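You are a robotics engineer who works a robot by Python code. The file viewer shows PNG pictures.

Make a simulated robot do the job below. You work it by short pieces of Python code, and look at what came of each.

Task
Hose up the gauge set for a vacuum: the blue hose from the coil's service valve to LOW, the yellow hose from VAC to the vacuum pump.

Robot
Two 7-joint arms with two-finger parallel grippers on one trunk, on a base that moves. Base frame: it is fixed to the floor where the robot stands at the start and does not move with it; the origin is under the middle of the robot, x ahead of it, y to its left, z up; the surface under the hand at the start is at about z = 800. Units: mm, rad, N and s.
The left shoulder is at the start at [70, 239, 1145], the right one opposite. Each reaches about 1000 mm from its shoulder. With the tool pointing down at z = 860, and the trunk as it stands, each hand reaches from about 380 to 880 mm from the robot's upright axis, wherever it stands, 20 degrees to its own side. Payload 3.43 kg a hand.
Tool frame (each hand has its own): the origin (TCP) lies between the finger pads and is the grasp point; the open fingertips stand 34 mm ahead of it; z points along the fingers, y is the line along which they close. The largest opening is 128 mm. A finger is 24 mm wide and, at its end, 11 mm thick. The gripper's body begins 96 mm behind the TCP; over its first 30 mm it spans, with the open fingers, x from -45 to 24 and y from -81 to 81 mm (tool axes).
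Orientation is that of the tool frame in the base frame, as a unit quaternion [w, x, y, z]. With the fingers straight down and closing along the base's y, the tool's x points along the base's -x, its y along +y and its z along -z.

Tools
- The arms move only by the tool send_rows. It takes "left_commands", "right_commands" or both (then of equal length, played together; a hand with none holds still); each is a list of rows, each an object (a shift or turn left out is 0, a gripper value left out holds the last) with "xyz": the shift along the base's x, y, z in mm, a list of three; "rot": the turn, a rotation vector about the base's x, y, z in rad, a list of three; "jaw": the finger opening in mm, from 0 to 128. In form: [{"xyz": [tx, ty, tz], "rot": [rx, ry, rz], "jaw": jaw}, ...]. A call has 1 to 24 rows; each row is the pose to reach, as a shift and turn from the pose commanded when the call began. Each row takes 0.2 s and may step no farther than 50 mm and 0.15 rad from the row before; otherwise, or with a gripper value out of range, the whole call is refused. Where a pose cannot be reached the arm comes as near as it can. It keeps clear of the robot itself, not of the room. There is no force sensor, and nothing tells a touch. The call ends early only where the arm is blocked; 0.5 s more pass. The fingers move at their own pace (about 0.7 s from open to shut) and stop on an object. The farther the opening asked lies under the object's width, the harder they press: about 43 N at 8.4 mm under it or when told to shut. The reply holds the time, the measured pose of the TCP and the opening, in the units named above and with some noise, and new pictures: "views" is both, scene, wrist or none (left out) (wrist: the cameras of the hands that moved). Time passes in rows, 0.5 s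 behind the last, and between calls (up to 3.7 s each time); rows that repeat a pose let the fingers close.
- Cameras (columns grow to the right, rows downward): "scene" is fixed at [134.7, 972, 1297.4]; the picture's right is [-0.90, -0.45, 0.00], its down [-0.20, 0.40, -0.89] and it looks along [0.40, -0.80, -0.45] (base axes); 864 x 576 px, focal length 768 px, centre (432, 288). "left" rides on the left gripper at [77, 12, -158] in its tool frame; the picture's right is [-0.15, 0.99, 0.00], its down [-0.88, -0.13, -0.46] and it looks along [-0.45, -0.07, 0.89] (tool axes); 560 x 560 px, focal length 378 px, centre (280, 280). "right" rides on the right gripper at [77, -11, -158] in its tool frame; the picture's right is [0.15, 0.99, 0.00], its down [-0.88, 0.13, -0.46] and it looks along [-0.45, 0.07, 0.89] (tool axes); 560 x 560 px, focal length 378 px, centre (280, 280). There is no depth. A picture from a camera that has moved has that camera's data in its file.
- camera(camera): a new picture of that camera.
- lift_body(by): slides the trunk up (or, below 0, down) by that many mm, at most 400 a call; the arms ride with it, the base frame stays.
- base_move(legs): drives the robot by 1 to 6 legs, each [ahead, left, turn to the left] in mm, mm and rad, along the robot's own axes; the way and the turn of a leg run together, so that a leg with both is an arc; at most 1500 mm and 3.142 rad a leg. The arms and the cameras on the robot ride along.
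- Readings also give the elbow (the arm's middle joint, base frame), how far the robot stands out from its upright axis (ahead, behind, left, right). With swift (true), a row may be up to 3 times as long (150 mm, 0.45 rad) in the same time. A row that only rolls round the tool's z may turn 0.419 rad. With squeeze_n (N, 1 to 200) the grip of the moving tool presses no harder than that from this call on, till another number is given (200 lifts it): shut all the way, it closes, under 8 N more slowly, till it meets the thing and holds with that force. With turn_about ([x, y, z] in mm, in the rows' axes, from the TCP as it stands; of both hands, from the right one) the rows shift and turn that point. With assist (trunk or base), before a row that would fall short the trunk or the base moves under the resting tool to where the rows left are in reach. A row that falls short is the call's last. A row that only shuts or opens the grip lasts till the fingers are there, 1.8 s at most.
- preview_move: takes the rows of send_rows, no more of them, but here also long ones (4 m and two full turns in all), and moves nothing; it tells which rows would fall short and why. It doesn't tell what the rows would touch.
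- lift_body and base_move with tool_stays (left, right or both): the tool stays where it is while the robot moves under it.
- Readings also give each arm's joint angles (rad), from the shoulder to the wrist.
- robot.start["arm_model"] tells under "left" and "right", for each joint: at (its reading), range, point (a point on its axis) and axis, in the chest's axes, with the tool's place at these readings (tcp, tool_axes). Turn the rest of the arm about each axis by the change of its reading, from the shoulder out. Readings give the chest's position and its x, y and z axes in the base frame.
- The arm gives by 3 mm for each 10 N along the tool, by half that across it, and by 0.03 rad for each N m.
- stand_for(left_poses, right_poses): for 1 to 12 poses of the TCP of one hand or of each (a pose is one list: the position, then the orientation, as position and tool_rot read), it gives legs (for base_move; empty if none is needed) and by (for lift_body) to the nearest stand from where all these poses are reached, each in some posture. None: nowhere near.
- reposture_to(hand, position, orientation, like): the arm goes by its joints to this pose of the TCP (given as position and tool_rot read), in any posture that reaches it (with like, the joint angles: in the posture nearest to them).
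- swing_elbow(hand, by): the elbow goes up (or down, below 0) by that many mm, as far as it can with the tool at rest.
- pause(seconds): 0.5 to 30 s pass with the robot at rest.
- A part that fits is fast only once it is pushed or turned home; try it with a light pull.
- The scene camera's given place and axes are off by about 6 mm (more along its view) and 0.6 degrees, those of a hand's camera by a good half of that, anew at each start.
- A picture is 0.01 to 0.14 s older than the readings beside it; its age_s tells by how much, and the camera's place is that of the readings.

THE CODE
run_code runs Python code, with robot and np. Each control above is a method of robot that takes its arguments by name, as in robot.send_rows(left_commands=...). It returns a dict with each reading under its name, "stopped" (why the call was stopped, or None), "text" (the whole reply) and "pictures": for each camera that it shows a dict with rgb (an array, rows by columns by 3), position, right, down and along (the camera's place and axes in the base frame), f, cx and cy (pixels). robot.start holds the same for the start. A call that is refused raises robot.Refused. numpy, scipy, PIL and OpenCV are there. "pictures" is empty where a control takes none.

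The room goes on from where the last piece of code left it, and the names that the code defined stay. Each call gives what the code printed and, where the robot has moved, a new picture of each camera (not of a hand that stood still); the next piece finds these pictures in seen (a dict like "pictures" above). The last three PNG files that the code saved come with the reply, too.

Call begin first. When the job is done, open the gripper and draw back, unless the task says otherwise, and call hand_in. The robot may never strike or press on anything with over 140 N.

Request:
begin()

```text
The code runs in /workdir/runs/start0.
clock: 0.0
left_position: [460.0, 246.9, 1195.1]
left_tool_rot: [0.001, -0.001, 1.0, 0.0]
left_finger_gap: 128.1
left_joint angles: [1.958, 0.813, -1.222, 1.977, 2.108, -2.009, 1.337]
left_elbow: [358.9, 530.3, 1274.9]
right_position: [499.5, -152.3, 1203.2]
right_tool_rot: [-0.001, 0.0, 1.0, 0.0]
right_finger_gap: 127.9
right_joint angles: [1.92, 0.569, -1.197, 1.826, -1.105, 2.009, -1.723]
right_elbow: [421.3, -445.4, 1286.2]
trunk travel left (down, up): [-625.0, 315.0]
robot x, y, heading: [0.0, -0.0, -0.001]
stands out: [545.0, 299.0, 609.0, 523.0]
chest position: [5.2, 1.5, 1143.7]
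chest axes: [[1.0, 0.0, -0.0039], [0.0, 1.0, -0.0004], [0.0039, 0.0004, 1.0]]
at 0 s; pictures: scene, right, left
```

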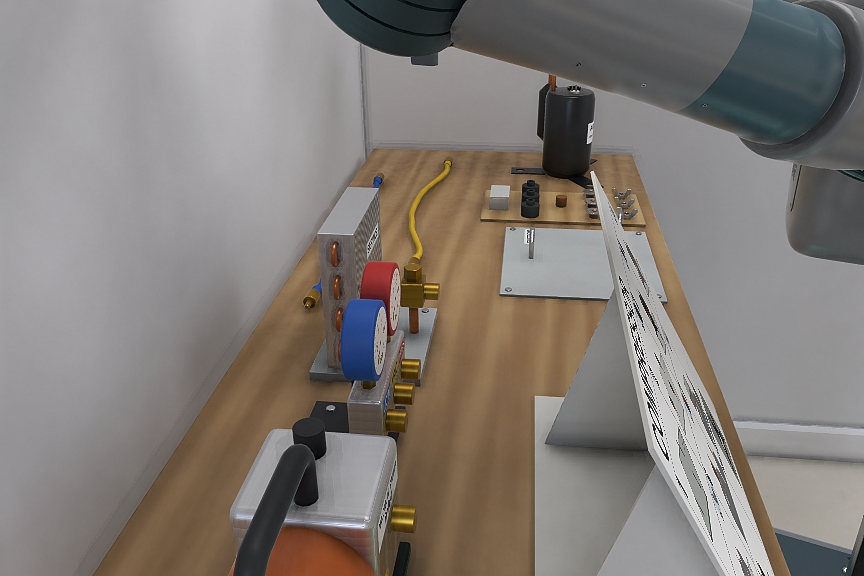

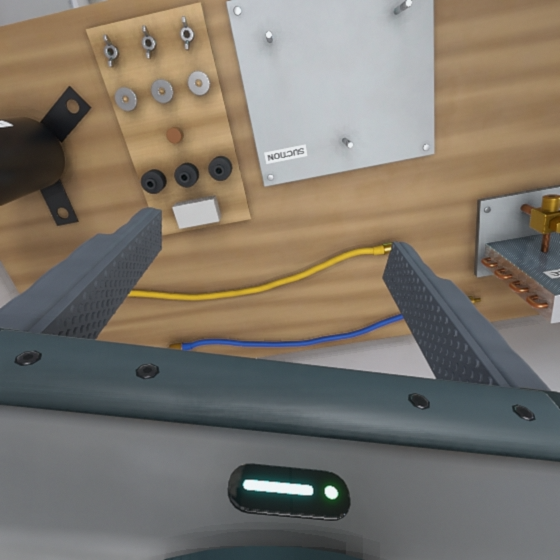

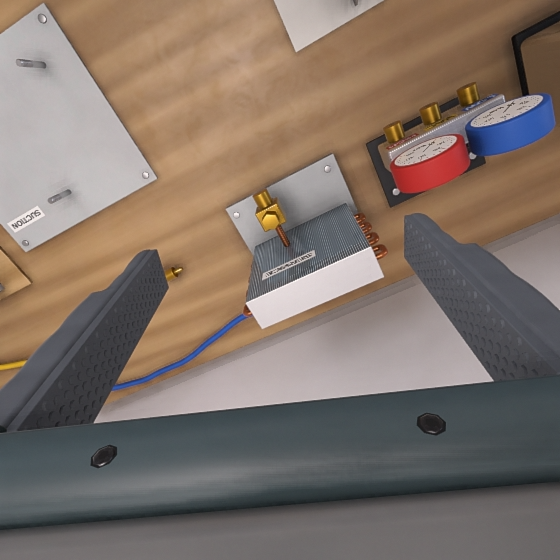

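```python
import numpy as np, cv2
from PIL import Image
np.set_printoptions(precision=3, suppress=True, linewidth=160)
st=robot.start
print(st.keys())
for k,v in st['pictures'].items():
    print(k,{a:b for a,b in v.items() if a!='rgb'})
print(st['arm_model'])
def save(p,name,box=None,s=2):
    im=Image.fromarray(np.asarray(p['rgb']).astype(np.uint8))
    if box: im=im.crop(box)
    im=im.resize((int(im.width*s),int(im.height*s)),Image.LANCZOS); im.save(name)
save(st['pictures']['scene'],'a.png',(200,130,700,576),2.5)
save(st['pictures']['left'],'b.png',None,2)
save(st['pictures']['right'],'c.png',None,2)
```

```text
dict_keys(['stopped', 'text', 'clock', 'left_position', 'left_tool_rot', 'left_finger_gap', 'left_joint angles', 'left_elbow', 'right_position', 'right_tool_rot', 'right_finger_gap', 'right_joint angles', 'right_elbow', 'trunk travel left (down, up)', 'robot x, y, heading', 'stands out', 'chest position', 'chest axes', 'pictures', 'arm_model'])
scene {'position': array([ 134.7,  972. , 1297.4]), 'right': array([-0.895, -0.446,  0.   ]), 'down': array([-0.201,  0.403, -0.893]), 'along': array([ 0.398, -0.799, -0.45 ]), 'f': 767.7, 'cx': 432.0, 'cy': 288.0, 'age_s': 0.034}
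right {'position': array([ 421.1, -166.4, 1362.2]), 'right': array([-0.145,  0.989, -0.   ]), 'down': array([0.882, 0.129, 0.454]), 'along': array([ 0.449,  0.066, -0.891]), 'f': 377.8, 'cx': 280.0, 'cy': 280.0, 'age_s': 0.017}
left {'position': array([ 382.1,  259.6, 1353.6]), 'right': array([ 0.147,  0.989, -0.001]), 'down': array([ 0.881, -0.13 ,  0.454]), 'along': array([ 0.449, -0.067, -0.891]), 'f': 377.8, 'cx': 280.0, 'cy': 280.0, 'age_s': 0.024}
{'left': {'at': [1.95843, 0.81332, -1.22121, 1.97746, 2.10836, -2.00922, 1.33675], 'range': [[-1.15192, 2.96706], [-0.40143, 2.56563], [-2.56563, 2.56563], [0.03491, 2.51327], [-2.86234, 2.86234], [-2.00713, 2.00713], [-3.00197, 3.00197]], 'point': [[65.5, 162.8, 0.7], [65.5, 239.0, 0.7], [147.2, 332.3, 34.4], [353.9, 529.1, 132.0], [401.9, 447.7, 193.2], [449.5, 246.2, 290.7], [449.9, 246.2, 235.7]], 'axis': [[0.0, -1.0, -0.0004], [-0.3816, -0.0004, 0.9243], [-0.6351, -0.7265, -0.2624], [0.5885, -0.235, -0.7735], [-0.2083, 0.8804, -0.426], [-0.9724, -0.2334, -0.0069], [-0.0071, 0.0, 1.0]], 'slides': [False, False, False, False, False, False, False], 'tcp': [451.2, 246.2, 54.7], 'tool_axes': [[-1.0, -0.0014, -0.0071], [-0.0014, 1.0, 0.0], [0.0071, 0.0, -1.0]]}, 'right': {'at': [1.92021, 0.56933, -1.19764, 1.82614, -1.10532, 2.00905, -1.72194], 'range': [[-1.15192, 2.96706], [-0.40143, 2.56563], [-2.56563, 2.56563], [0.03491, 2.51327], [-2.86234, 2.86234], [-2.00713, 2.00713], [-3.00197, 3.00197]], 'point': [[65.5, -163.8, 0.6], [65.5, -239.9, 0.5], [167.1, -309.2, 37.9], [415.3, -445.3, 142.1], [457.6, -359.5, 201.4], [488.2, -154.6, 298.9], [488.6, -154.6, 243.9]], 'axis': [[0.0, -1.0, -0.0004], [0.346, 0.0004, -0.9382], [0.7903, -0.5391, 0.2912], [-0.5066, -0.3074, 0.8055], [0.1339, 0.8949, 0.4258], [-0.9885, 0.1511, -0.0067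], [0.0068, 0.0006, -1.0]], 'slides': [False, False, False, False, False, False, False], 'tcp': [489.8, -154.5, 62.9], 'tool_axes': [[-1.0, 0.0006, -0.0068], [0.0006, 1.0, 0.0006], [0.0068, 0.0006, -1.0]]}}
at 0 s; pictures: a.png, b.png, c.png
```

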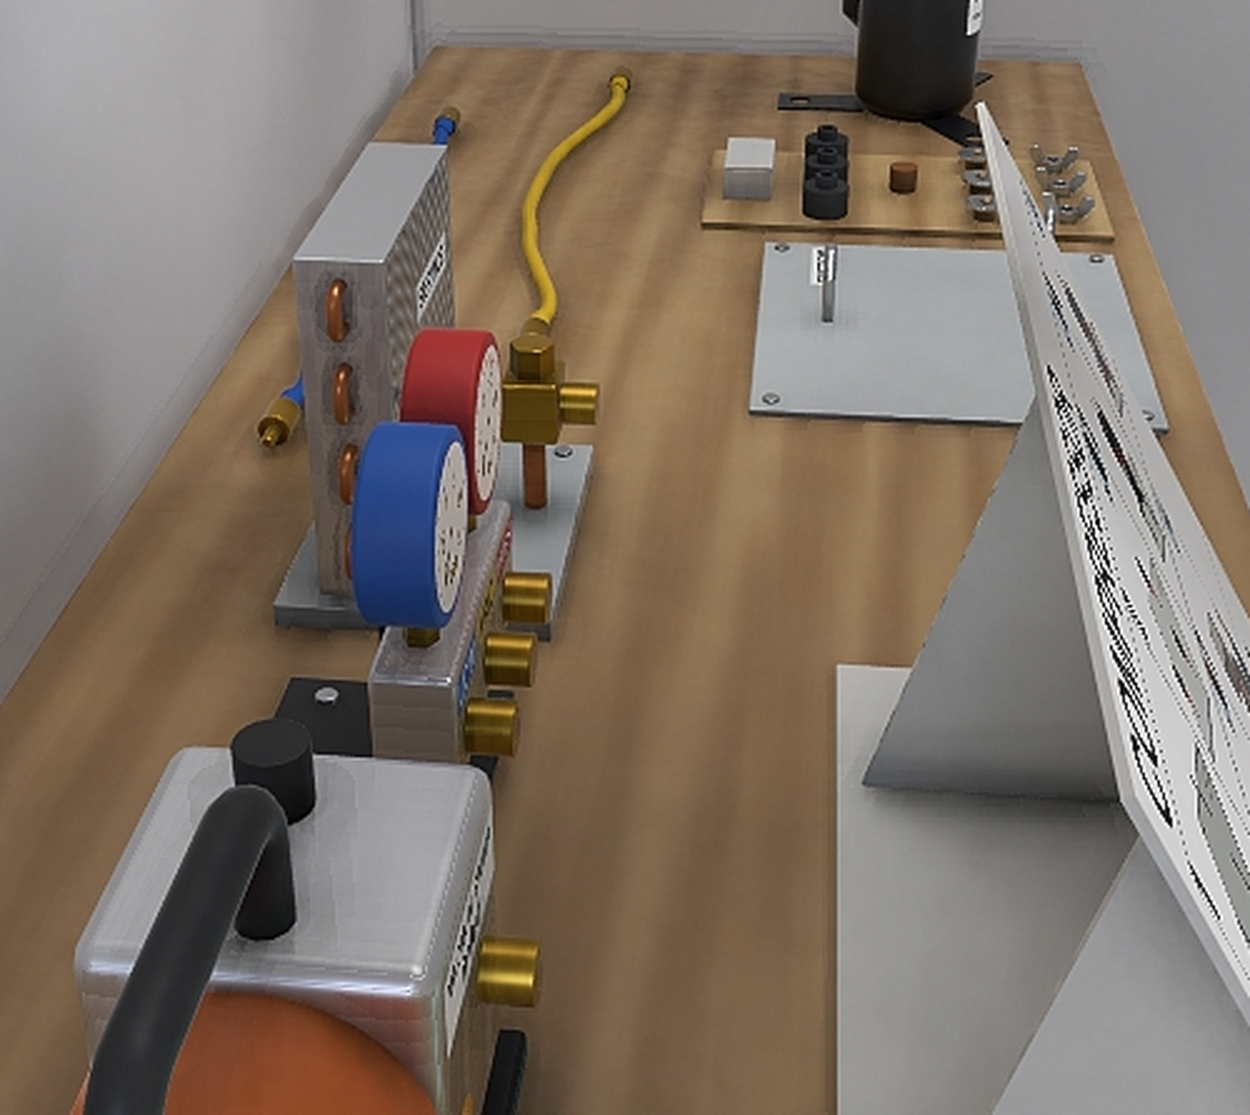

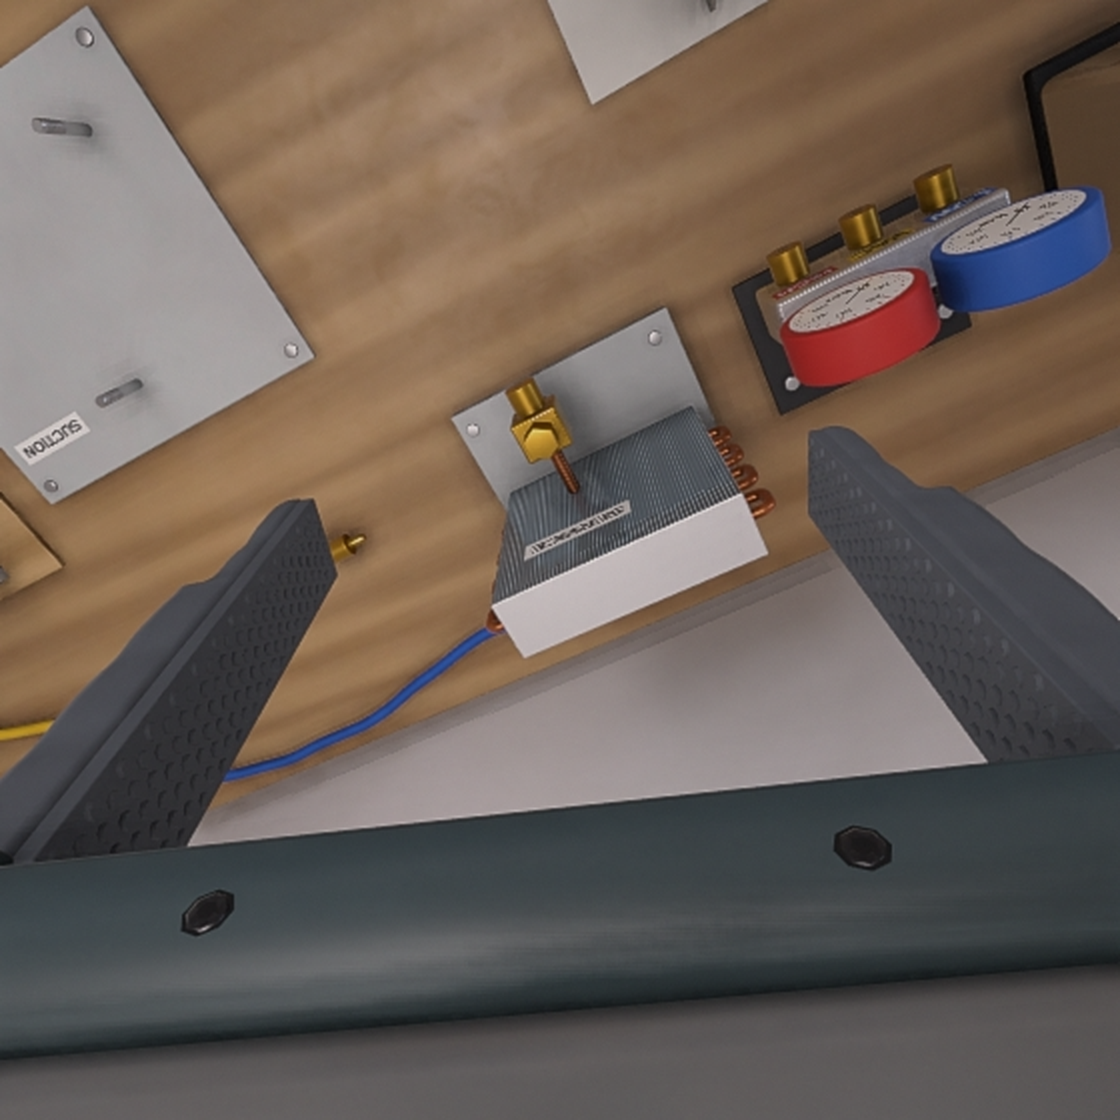

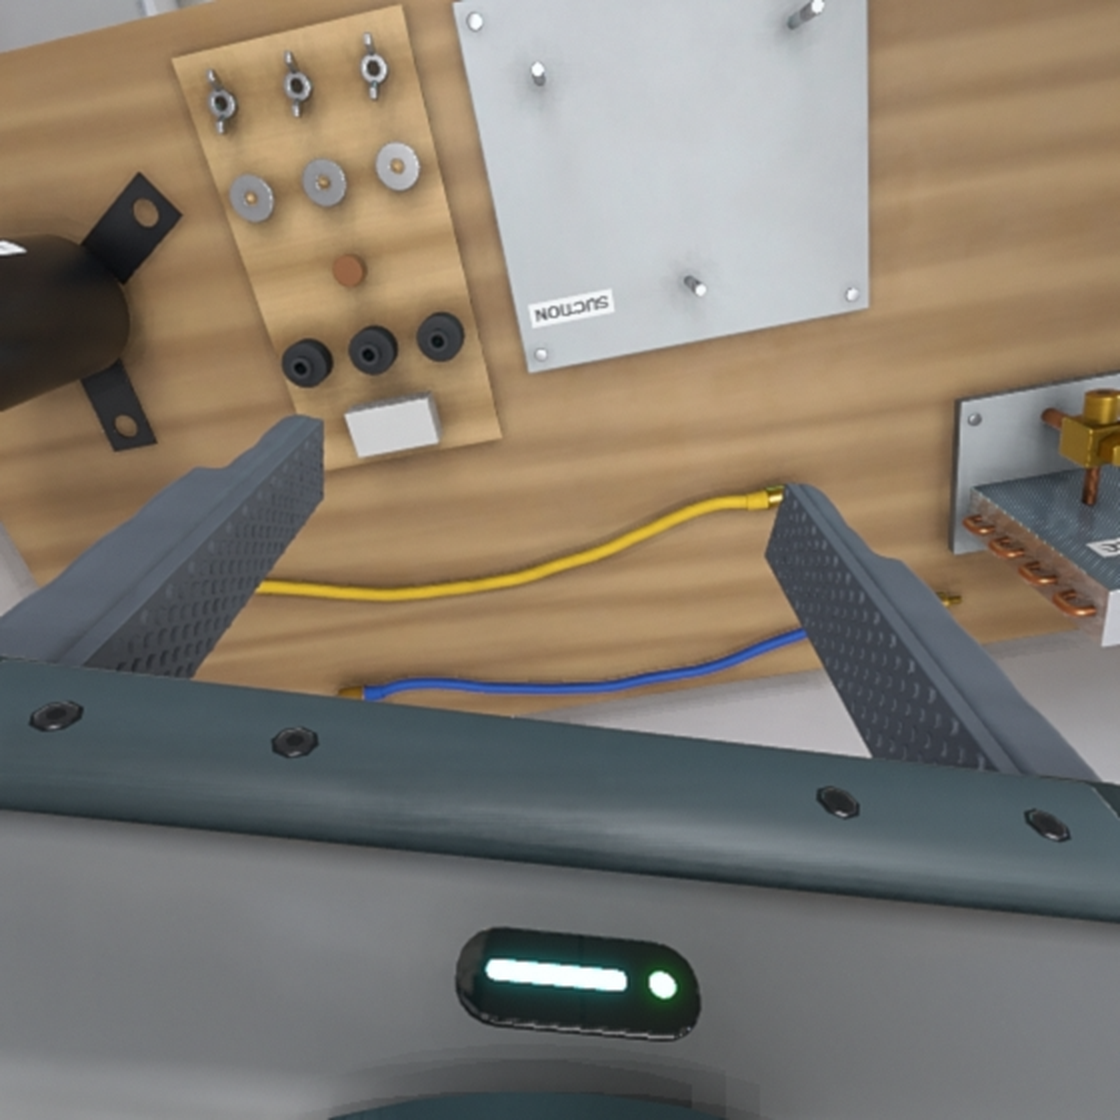

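```python
from scipy.spatial.transform import Rotation as Rot
def ray(p,u,v):
    d=np.array(p['along'])+np.array(p['right'])*(u-p['cx'])/p['f']+np.array(p['down'])*(v-p['cy'])/p['f']
    return np.array(p['position'],float), d/np.linalg.norm(d)
def onz(p,u,v,z=800):
    o,d=ray(p,u,v); return o+d*(z-o[2])/d[2]
def proj(p,X):
    d=np.array(X,float)-p['position']; z=d@p['along']
    return np.array([p['cx']+p['f']*(d@p['right'])/z, p['cy']+p['f']*(d@p['down'])/z])
def tri(obs):
    A=np.zeros((3,3));b=np.zeros(3)
    for p,u,v in obs:
        o,d=ray(p,u,v); M=np.eye(3)-np.outer(d,d); A+=M; b+=M@o
    X=np.linalg.solve(A,b)
    return X,[np.round(proj(p,X)-[u,v],1) for p,u,v in obs]
S0,L0,R0=[st['pictures'][k] for k in('scene','left','right')]
print('plate corner',tri([(S0,500,295),(L0,157,178),(R0,434,153)]))
print('plate corner2',tri([(S0,506,227),(L0,26,251),(R0,264,186)]))
print('coil port tip',tri([(S0,438,291),(L0,260,191)]))
print('LOW tip',tri([(S0,406,421),(L0,466,85)]))
print('VAC tip',tri([(S0,413,394),(L0,428,105)]))
print('HIGH tip',tri([(S0,419,369),(L0,392,124)]))
print('blue tip',tri([(S0,307,306),(R0,480,299)]))
print('yellow tip',onz(L0,182,270,808))
for n,(u,v) in dict(bl=(372,149),br=(633,155),nl=(95,576),nr=(785,576),board1=(535,396),yel_far=(448,162),blue_far=(380,176)).items(): print(n,onz(S0,u,v))
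print('board corner',tri([(S0,535,396),(L0,296,51)]))
print('coil top',tri([(S0,317,234),(L0,384,276)]),tri([(S0,347,187),(L0,262,329)]))
```

```text
plate corner (array([473.946,  65.168, 798.622]), [array([3.3, 1.2]), array([0.1, 1.8]), array([0.6, 1.9])])
plate corner2 (array([ 555.292, -170.158,  801.593]), [array([4.2, 0.7]), array([1.9, 2.5]), array([0.4, 1.8])])
coil port tip (array([498.539, 217.704, 870.015]), [array([2.7, 0.5]), array([1.3, 2.4])])
LOW tip (array([411.192, 468.749, 871.08 ]), [array([0.8, 0.2]), array([0.3, 0.7])])
VAC tip (array([425.895, 426.922, 870.503]), [array([0.8, 0.2]), array([0.3, 0.7])])
HIGH tip (array([440.598, 385.305, 870.871]), [array([1. , 0.2]), array([0.4, 0.9])])
blue tip (array([694.839, 220.987, 801.931]), [array([2.8, 1.8]), array([0.5, 2.7])])
yellow tip [616.274  66.09  808.   ]
bl [1003.635 -470.255  800.   ]
br [ 468.651 -685.901  800.   ]
nl [587.972 685.655 800.   ]
nr [ 78.427 431.822 800.   ]
board1 [350.365 279.263 800.   ]
yel_far [ 809.785 -459.579  800.   ]
blue_far [ 892.942 -313.988  800.   ]
board corner (array([346.561, 285.479, 804.973]), [array([1.6, 0. ]), array([0.7, 1.5])])
coil top (array([583.568, 346.31 , 978.41 ]), [array([0.4, 0.2]), array([0.2, 0.4])]) (array([635.965, 200.686, 976.864]), [array([1.3, 0.7]), array([0.7, 1.3])])
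at 0 s; pictures: none, as the robot has not moved
```

```python
TH=np.radians(19.4)
U=np.array([np.cos(TH),np.sin(TH),0]);V=np.array([-np.sin(TH),np.cos(TH),0]);Z=np.array([0,0,1.])
B=np.array([U,V,Z]).T
def toB(X): return B.T@np.array(X,float)
def frB(X): return B@np.array(X,float)
r=robot.base_move(legs=[[-260,0,0],[0,0,TH]])
print(r['text'])
```

```text
clock: 3.1
left_position: [94.7, 384.6, 1196.0]
left_tool_rot: [-0.002, -0.168, 0.986, 0.0]
left_finger_gap: 128.1
left_joint angles: [1.958, 0.813, -1.222, 1.976, 2.108, -2.009, 1.335]
left_elbow: [-93.7, 616.5, 1275.7]
right_position: [263.8, 18.4, 1203.9]
right_tool_rot: [-0.001, -0.165, 0.986, 0.0]
right_finger_gap: 127.9
right_joint angles: [1.92, 0.569, -1.197, 1.824, -1.105, 2.011, -1.723]
right_elbow: [281.8, -280.8, 1285.4]
trunk travel left (down, up): [-625.0, 315.0]
robot x, y, heading: [-259.4, -0.1, 0.338]
stands out: [545.0, 299.0, 608.0, 524.0]
chest position: [-254.8, 1.1, 1145.3]
chest axes: [[0.9445, 0.3284, -0.004], [-0.3284, 0.9445, 0.0003], [0.0039, 0.001, 1.0]]
at 3 s; pictures: scene, right, left
```

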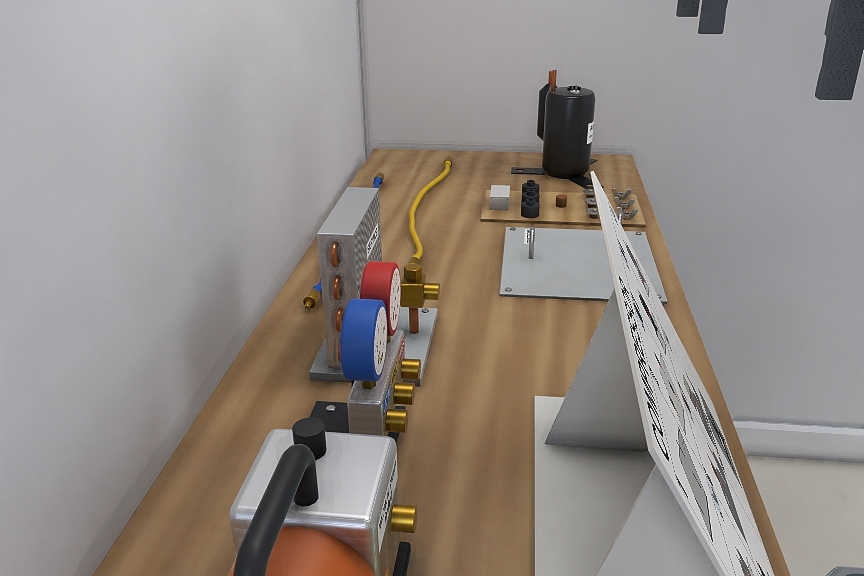

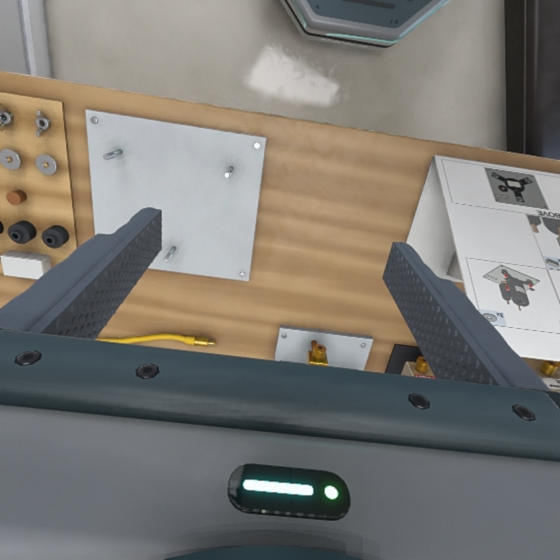

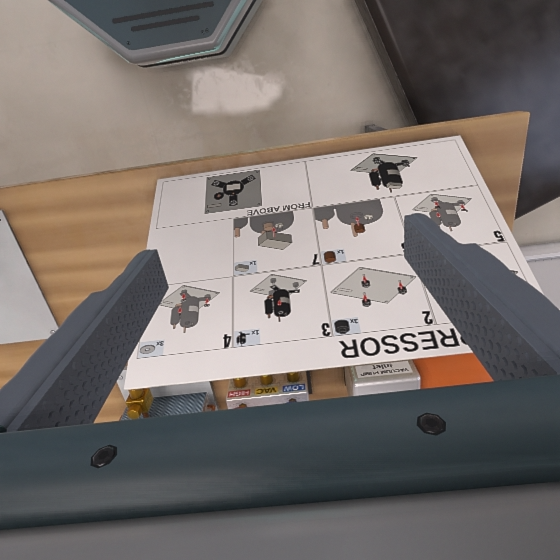

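```python
S1,L1,R1=seen['scene'],seen['left'],seen['right']
im=Image.fromarray(L1['rgb']).rotate(180).crop((0,120,480,460)).resize((1440,1020),Image.LANCZOS); im.save('a.png')
save(S1,'b.png',(280,230,480,560),4)
X,e=tri([(S1,592,172),(L1,124,390)]);print('top far',toB(X),e)
X,e=tri([(R1,435,155),(L1,158,180)]);print('bottom far',toB(X),e)
print('bottom near',toB(onz(L1,460,135,810)))
print('bench corner',toB(onz(L1,530,111,800)))
for n,(u,v) in dict(LOW=(406,421),VAC=(413,394),pump=(414,519)).items():
    print(n,toB(onz(S1,u,v,871)))
```

```text
top far [ 384.673  146.491 1063.92 ] [array([-0.2, -0.4]), array([ 0.1, -0.3])]
bottom far [229.698 150.254 799.728] [array([-0.2,  0.6]), array([-0.2, -0.6])]
bottom near [231.219 575.64  810.   ]
bench corner [215.983 670.836 800.   ]
LOW [544.379 305.245 871.   ]
VAC [544.276 261.698 871.   ]
pump [519.067 428.167 871.   ]
at 3 s; pictures: a.png, b.png
```

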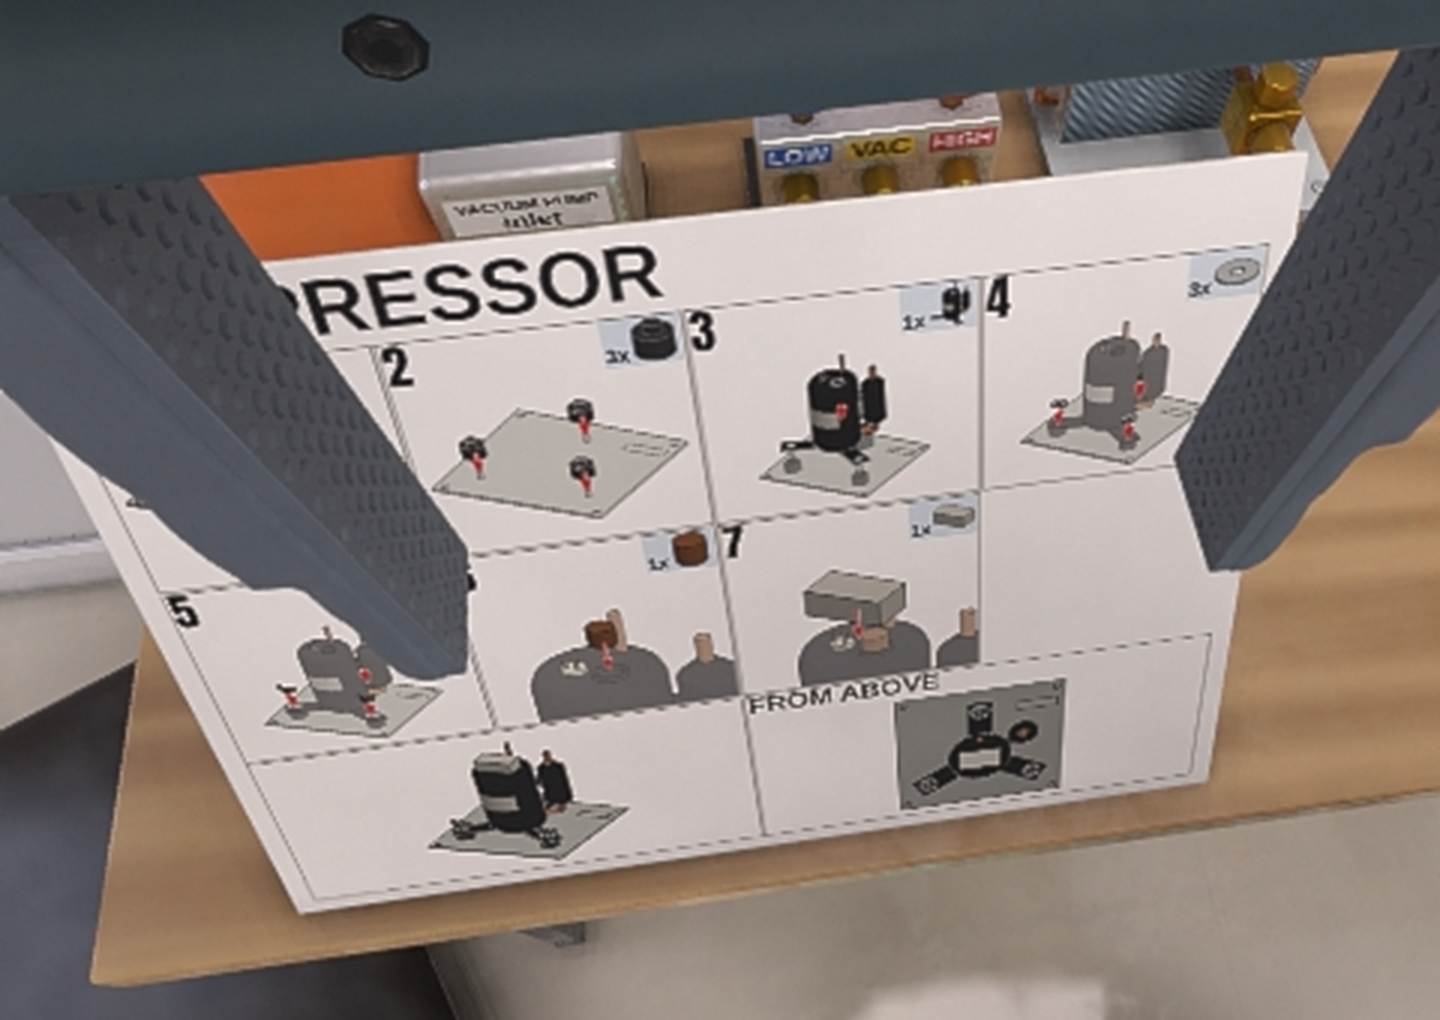

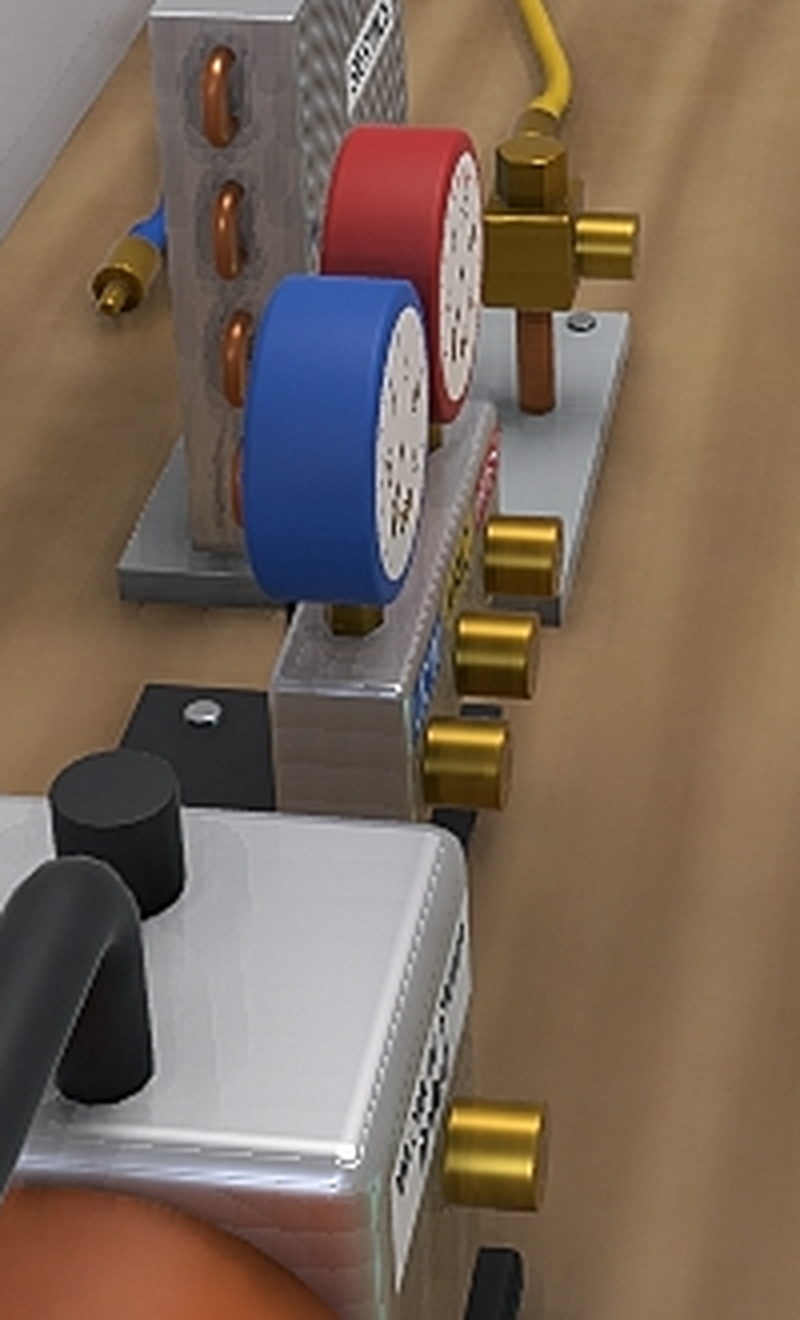

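```python
last={}
def upd(r):
    for k,v in r.items():
        if k not in('pictures','text'): last[k]=v
    if r.get('stopped'): print('STOPPED:',r['stopped'])
    return r
upd(r)
def q2R(q): return Rot.from_quat([q[1],q[2],q[3],q[0]]).as_matrix()
def R2q(R):
    x,y,z,w=Rot.from_matrix(R).as_quat(); return [float(w),float(x),float(y),float(z)]
RS=np.diag([-1.,1,-1])
def ori(yaw=0,pitch=0,roll=0):
    # bench frame. yaw about z; pitch>0: fingers point forward (tool -x side); roll about the tool's forward axis
    return Rot.from_euler('ZYX',[yaw,-pitch,roll],degrees=True).as_matrix()@RS
def pose(h):
    return toB(last[h+'_position']), B.T@q2R(last[h+'_tool_rot'])
def ypr(R):
    a=Rot.from_matrix(R@RS).as_euler('ZYX',degrees=True); return np.array([a[0],-a[1],a[2]])
def show():
    for h in('left','right'):
        p,R=pose(h); print(h,p.round(1),'ypr',ypr(R).round(1),'gap',last[h+'_finger_gap'],'elbow',toB(last[h+'_elbow']).round(0),'q',np.round(last[h+'_joint angles'],2))
    x,y,a=last['robot x, y, heading']; print('base',toB([x,y,0])[:2].round(0),round(np.degrees(a-TH),2),'chest z',last['chest position'][2],'t',last['clock'])
def mkrows(h,p=None,R=None,n=None,jaw=None,step=40,astep=0.12):
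    p0,R0=pose(h)
    dp=np.zeros(3) if p is None else frB(np.array(p,float)-p0)
    rv=np.zeros(3) if R is None else frB(Rot.from_matrix(R@R0.T).as_rotvec())
    need=max(1,int(np.ceil(np.linalg.norm(dp)/step)),int(np.ceil(np.linalg.norm(rv)/astep)))
    if n is None: return need
    rows=[]
    for i in range(1,n+1):
        d={'xyz':(dp*i/n).tolist(),'rot':(rv*i/n).tolist()}
        if jaw is not None: d['jaw']=float(jaw)
        rows.append(d)
    return rows
def go(left=None,right=None,step=40,astep=0.12,views='none',preview=False,**kw):
    # left/right: (p,R,jaw)
    T={h:(list(t)+[None]*3)[:3] for h,t in(('left',left),('right',right)) if t is not None}
    n=max(mkrows(h,t[0],t[1],step=step,astep=astep) for h,t in T.items())
    rows={h:mkrows(h,t[0],t[1],n,t[2]) for h,t in T.items()}
    if preview:
        idx=np.unique(np.linspace(0,n-1,min(n,24)).round().astype(int))
        r=robot.preview_move(**{h+'_commands':[rows[h][i] for i in idx] for h in rows}); print(r['text']); return r
    if n>24:
        f=24/n
        r=upd(robot.send_rows(views='none',**{h+'_commands':rows[h][:24] for h in rows},**kw))
        if r.get('stopped'): return r
        return go(left,right,step,astep,views,**kw)
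    return upd(robot.send_rows(views=views,**{h+'_commands':rows[h] for h in rows},**kw))
def rel(h,d=(0,0,0),rv=(0,0,0),jaw=None,step=30,hold=0,views='none',**kw):
    d=frB(d);rv=frB(rv); n=max(1,int(np.ceil(np.linalg.norm(d)/step)),int(np.ceil(np.linalg.norm(rv)/0.1)))
    rows=[dict(xyz=(d*i/n).tolist(),rot=(rv*i/n).tolist(),**({} if jaw is None else {'jaw':float(jaw)})) for i in range(1,n+1)]
    rows+=[rows[-1]]*hold
    return upd(robot.send_rows(views=views,**{h+'_commands':rows},**kw))
def cam(c):
    r=robot.camera(camera=c); return r['pictures'][c]
def base_to(u,v,**kw):
    x,y,a=last['robot x, y, heading']; d=frB([u,v,0])-[x,y,0]
    ah=d[0]*np.cos(a)+d[1]*np.sin(a); le=-d[0]*np.sin(a)+d[1]*np.cos(a)
    return upd(robot.base_move(legs=[[float(ah),float(le),float(TH-a) if abs(TH-a)>0.02 else 0.0]],**kw))
upd(robot.lift_body(by=100)); show()
base_to(-245,-250); base_to(-40,-250); show()
```

```text
left [ 217.4  331.8 1294.2] ypr [-0.1 -0.1 -0.1] gap 128.1 elbow [ 115.  613. 1375.] q [ 1.95  0.82 -1.22  1.98  2.1  -2.01  1.34]
right [ 253.5  -70.4 1302.9] ypr [-0.4 -0.2  0. ] gap 127.9 elbow [ 174. -363. 1389.] q [ 1.92  0.57 -1.2   1.83 -1.11  2.01 -1.72]
base [-245.   86.] -0.15 chest z 1247.2 t 5.0
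left [ 418.1   -1.3 1294.7] ypr [ 0.2 -0.2 -0.1] gap 128.1 elbow [ 313.  283. 1376.] q [ 1.95  0.81 -1.22  1.98  2.11 -2.01  1.34]
right [ 458.1 -401.3 1301.6] ypr [-0.1 -0.4 -0.1] gap 127.9 elbow [ 378. -693. 1383.] q [ 1.92  0.57 -1.2   1.83 -1.11  2.01 -1.72]
base [ -43. -249.] 0.14 chest z 1245.7 t 10.1
at 10 s; pictures: scene, right, left
```

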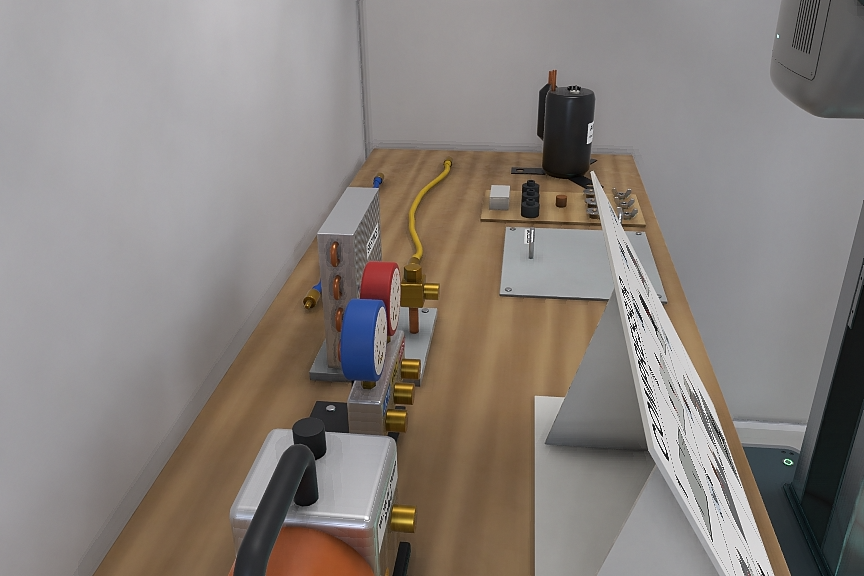

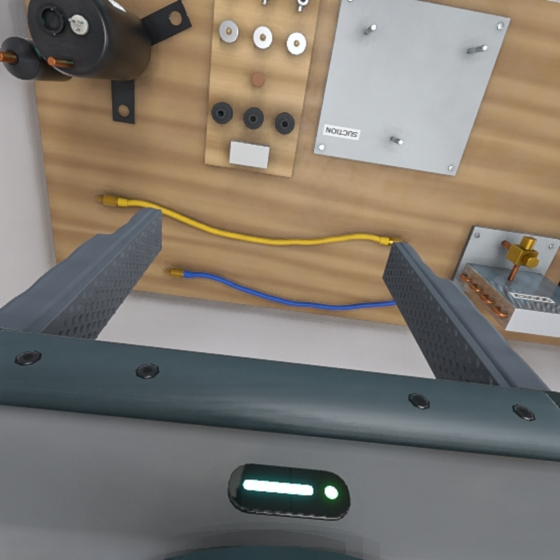

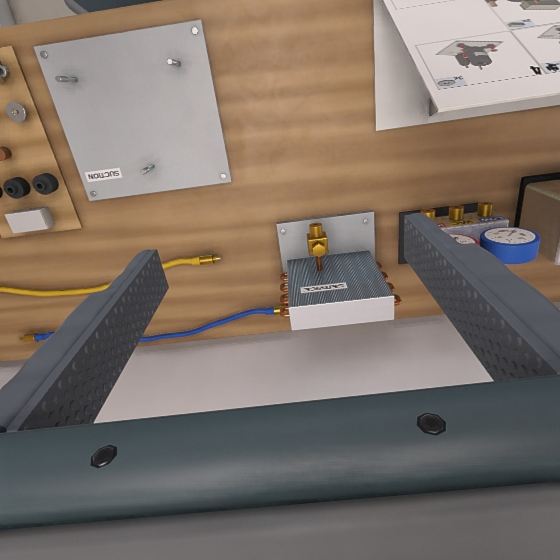

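```python
L2,R2,S2=seen['left'],seen['right'],seen['scene']
go(left=([510,-90,950],ori(),0),right=([620,-560,1080],ori(),128)); show()
S3,L3,R3=cam('scene'),cam('left'),cam('right')
save(S3,'a.png',(330,0,650,300),3.5)
```

```text
left [508.4 -89.1 952.1] ypr [ 0.2 -0.1  0. ] gap 0.3 elbow [ 387.  226. 1234.] q [ 1.54  0.65 -1.68  1.96  1.49 -1.46  1.32]
right [ 619.  -558.1 1081.3] ypr [ 0.3  0.1 -0. ] gap 127.9 elbow [ 347. -769. 1295.] q [ 1.72  0.79 -1.62  1.56 -1.47  1.63 -2.38]
base [ -43. -249.] 0.14 chest z 1248.7 t 13.4
at 13 s; pictures: scene, right, left, a.png
```

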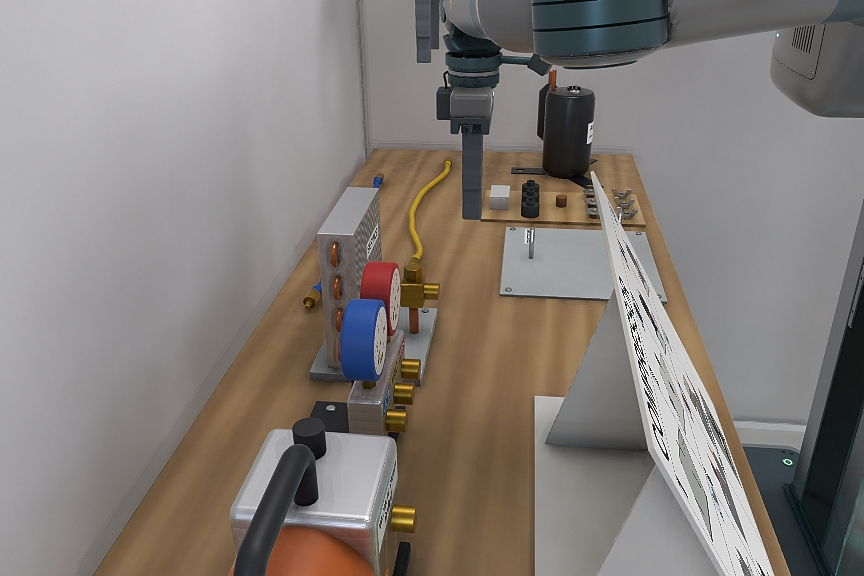

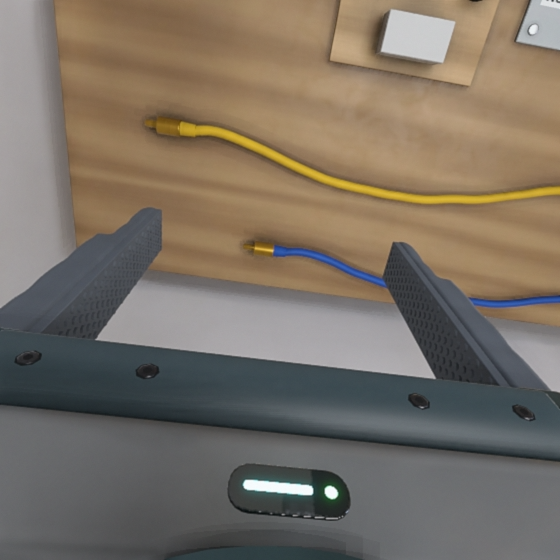

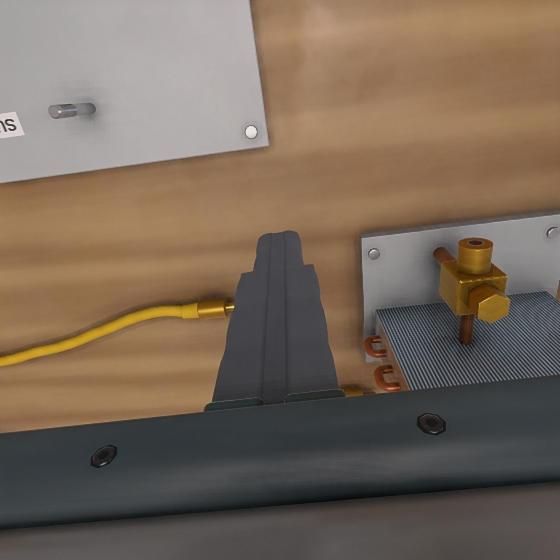

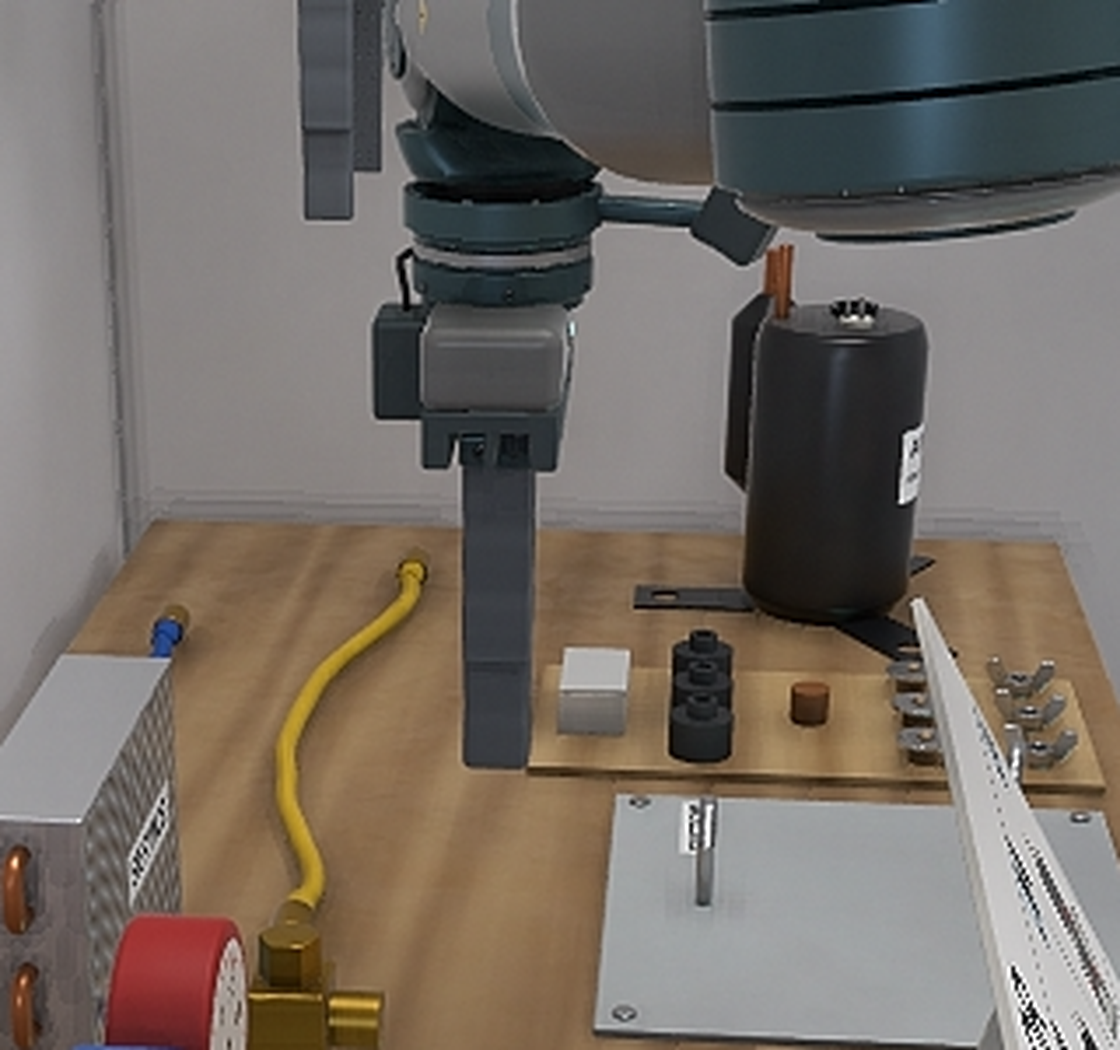

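```python
def Bz(p,u,v,z): return toB(onz(p,u,v,z)).round(1)
def onv(p,u,v,vv):
    o,d=ray(p,u,v); o=toB(o); d=toB(d); return o+d*(vv-o[1])/d[1]
def onu(p,u,v,uu):
    o,d=ray(p,u,v); o=toB(o); d=toB(d); return o+d*(uu-o[0])/d[0]
for vv in(-780,-800,-830): print('wall corner',onv(S3,366,155,vv),onv(S3,360,20,vv))
print('bench back edge',Bz(R3,150,275,800),Bz(R3,560,326,800),Bz(L2,300,331,800), 'end',Bz(R3,55,0,800),Bz(R3,76,245,800))
print('yellow far',Bz(R3,145,123,808),Bz(R3,157,125,808),Bz(R3,180,128,808),Bz(R3,196,130,808))
print('blue far',Bz(R3,245,245,808),Bz(R3,254,247,808),Bz(R3,274,250,808),Bz(R3,287,252,808))
print('yellow near',Bz(L3,227,308,808),Bz(L3,198,310,808),Bz(L3,183,312,808))
print('blue near',Bz(L3,372,393,808),Bz(L3,361,393,808),Bz(L2,273,311,808))
print('camera housing',[onv(S3,330+a/3.5,b/3.5,-77).round(0) for a,b in((692,228),(745,265),(775,228),(718,188))])
print('finger tip',[onv(S3,330+a/3.5,b/3.5,-78).round(1) for a,b in((466,767),(528,768))])
save(L3,'a.png',(150,200,560,420),3)
save(R3,'b.png',(120,90,340,290),5)
```

```text
wall corner [ 805.378 -780.     784.642] [ 806.693 -780.    1074.986]
wall corner [ 809.681 -800.     778.435] [ 811.012 -800.    1072.294]
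wall corner [ 816.136 -830.     769.124] [ 817.491 -830.    1068.255]
bench back edge [ 781.7 -703.3  800. ] [ 775.6 -139.7  800. ] [791.8 -15.1 800. ] end [ 501.5 -790.8  800. ] [ 753.4 -794.2  800. ]
yellow far [ 596.7 -705.3  808. ] [ 596.8 -692.7  808. ] [ 596.1 -668.6  808. ] [ 595.5 -651.7  808. ]
blue far [ 718.3 -585.8  808. ] [ 719.2 -574.6  808. ] [ 719.4 -549.8  808. ] [ 719.7 -533.6  808. ]
yellow near [ 605.7 -153.1  808. ] [ 603.9 -180.6  808. ] [ 604.1 -195.1  808. ]
blue near [731.5 -21.8 808. ] [729.8 -33.4 808. ] [730.9 -62.3 808. ]
camera housing [array([ 452.,  -77., 1121.]), array([ 433.,  -77., 1109.]), array([ 424.,  -77., 1122.]), array([ 444.,  -77., 1135.])]
finger tip [array([526.2, -78. , 919.5]), array([502.7, -78. , 920.3])]
at 13 s; pictures: a.png, b.png
```

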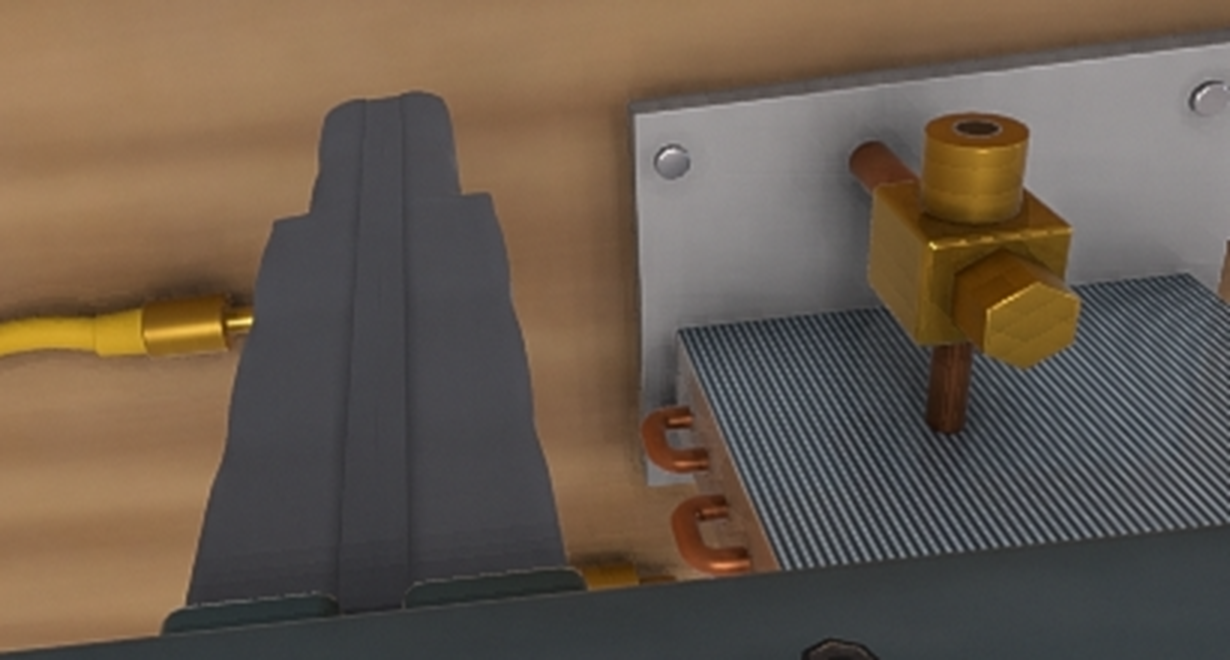

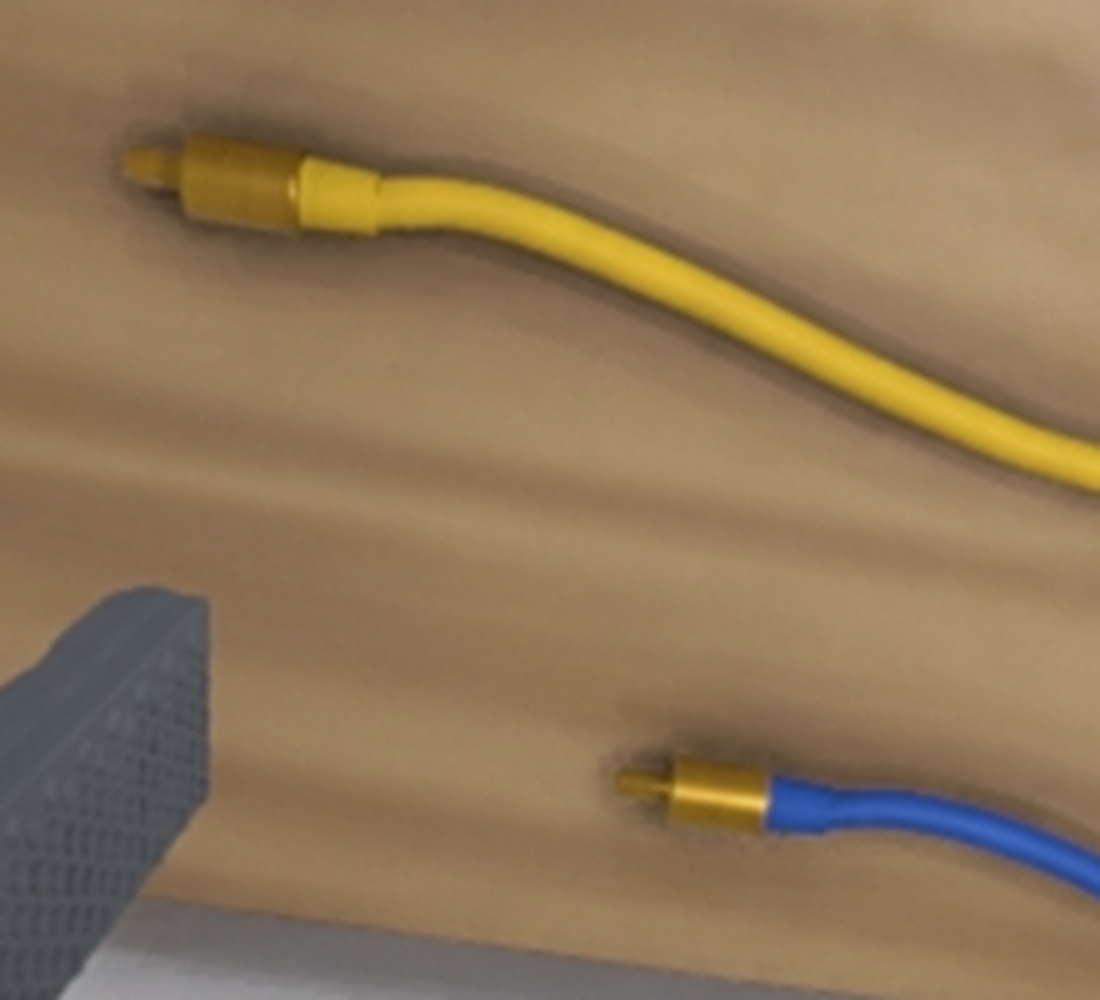

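```python
save(S1,'a.png',(700,380,864,576),4)
for uv in((760,457),(850,461)):
    print(Bz(S1,*uv,0))
for vv in(-1000,-1200,-1500): print('wall corner',onv(S3,366,155,vv),onv(S3,360,20,vv))
save(R1,'b.png',(0,0,280,140),4)
print(Bz(R1,52,75,0),Bz(R1,43,5,0))
save(S1,'c.png',(0,0,432,576),2)
```

```text
[-204.2 -812.9    0. ]
[-431.7 -825.     0. ]
wall corner [  852.714 -1000.      716.36 ] [  854.204 -1000.     1045.368]
wall corner [  895.746 -1200.      654.286] [  897.396 -1200.     1018.443]
wall corner [  960.295 -1500.      561.174] [  962.184 -1500.      978.054]
[ 242.8 -801.5    0. ] [  59.7 -804.5    0. ]
at 13 s; pictures: a.png, b.png, c.png
```

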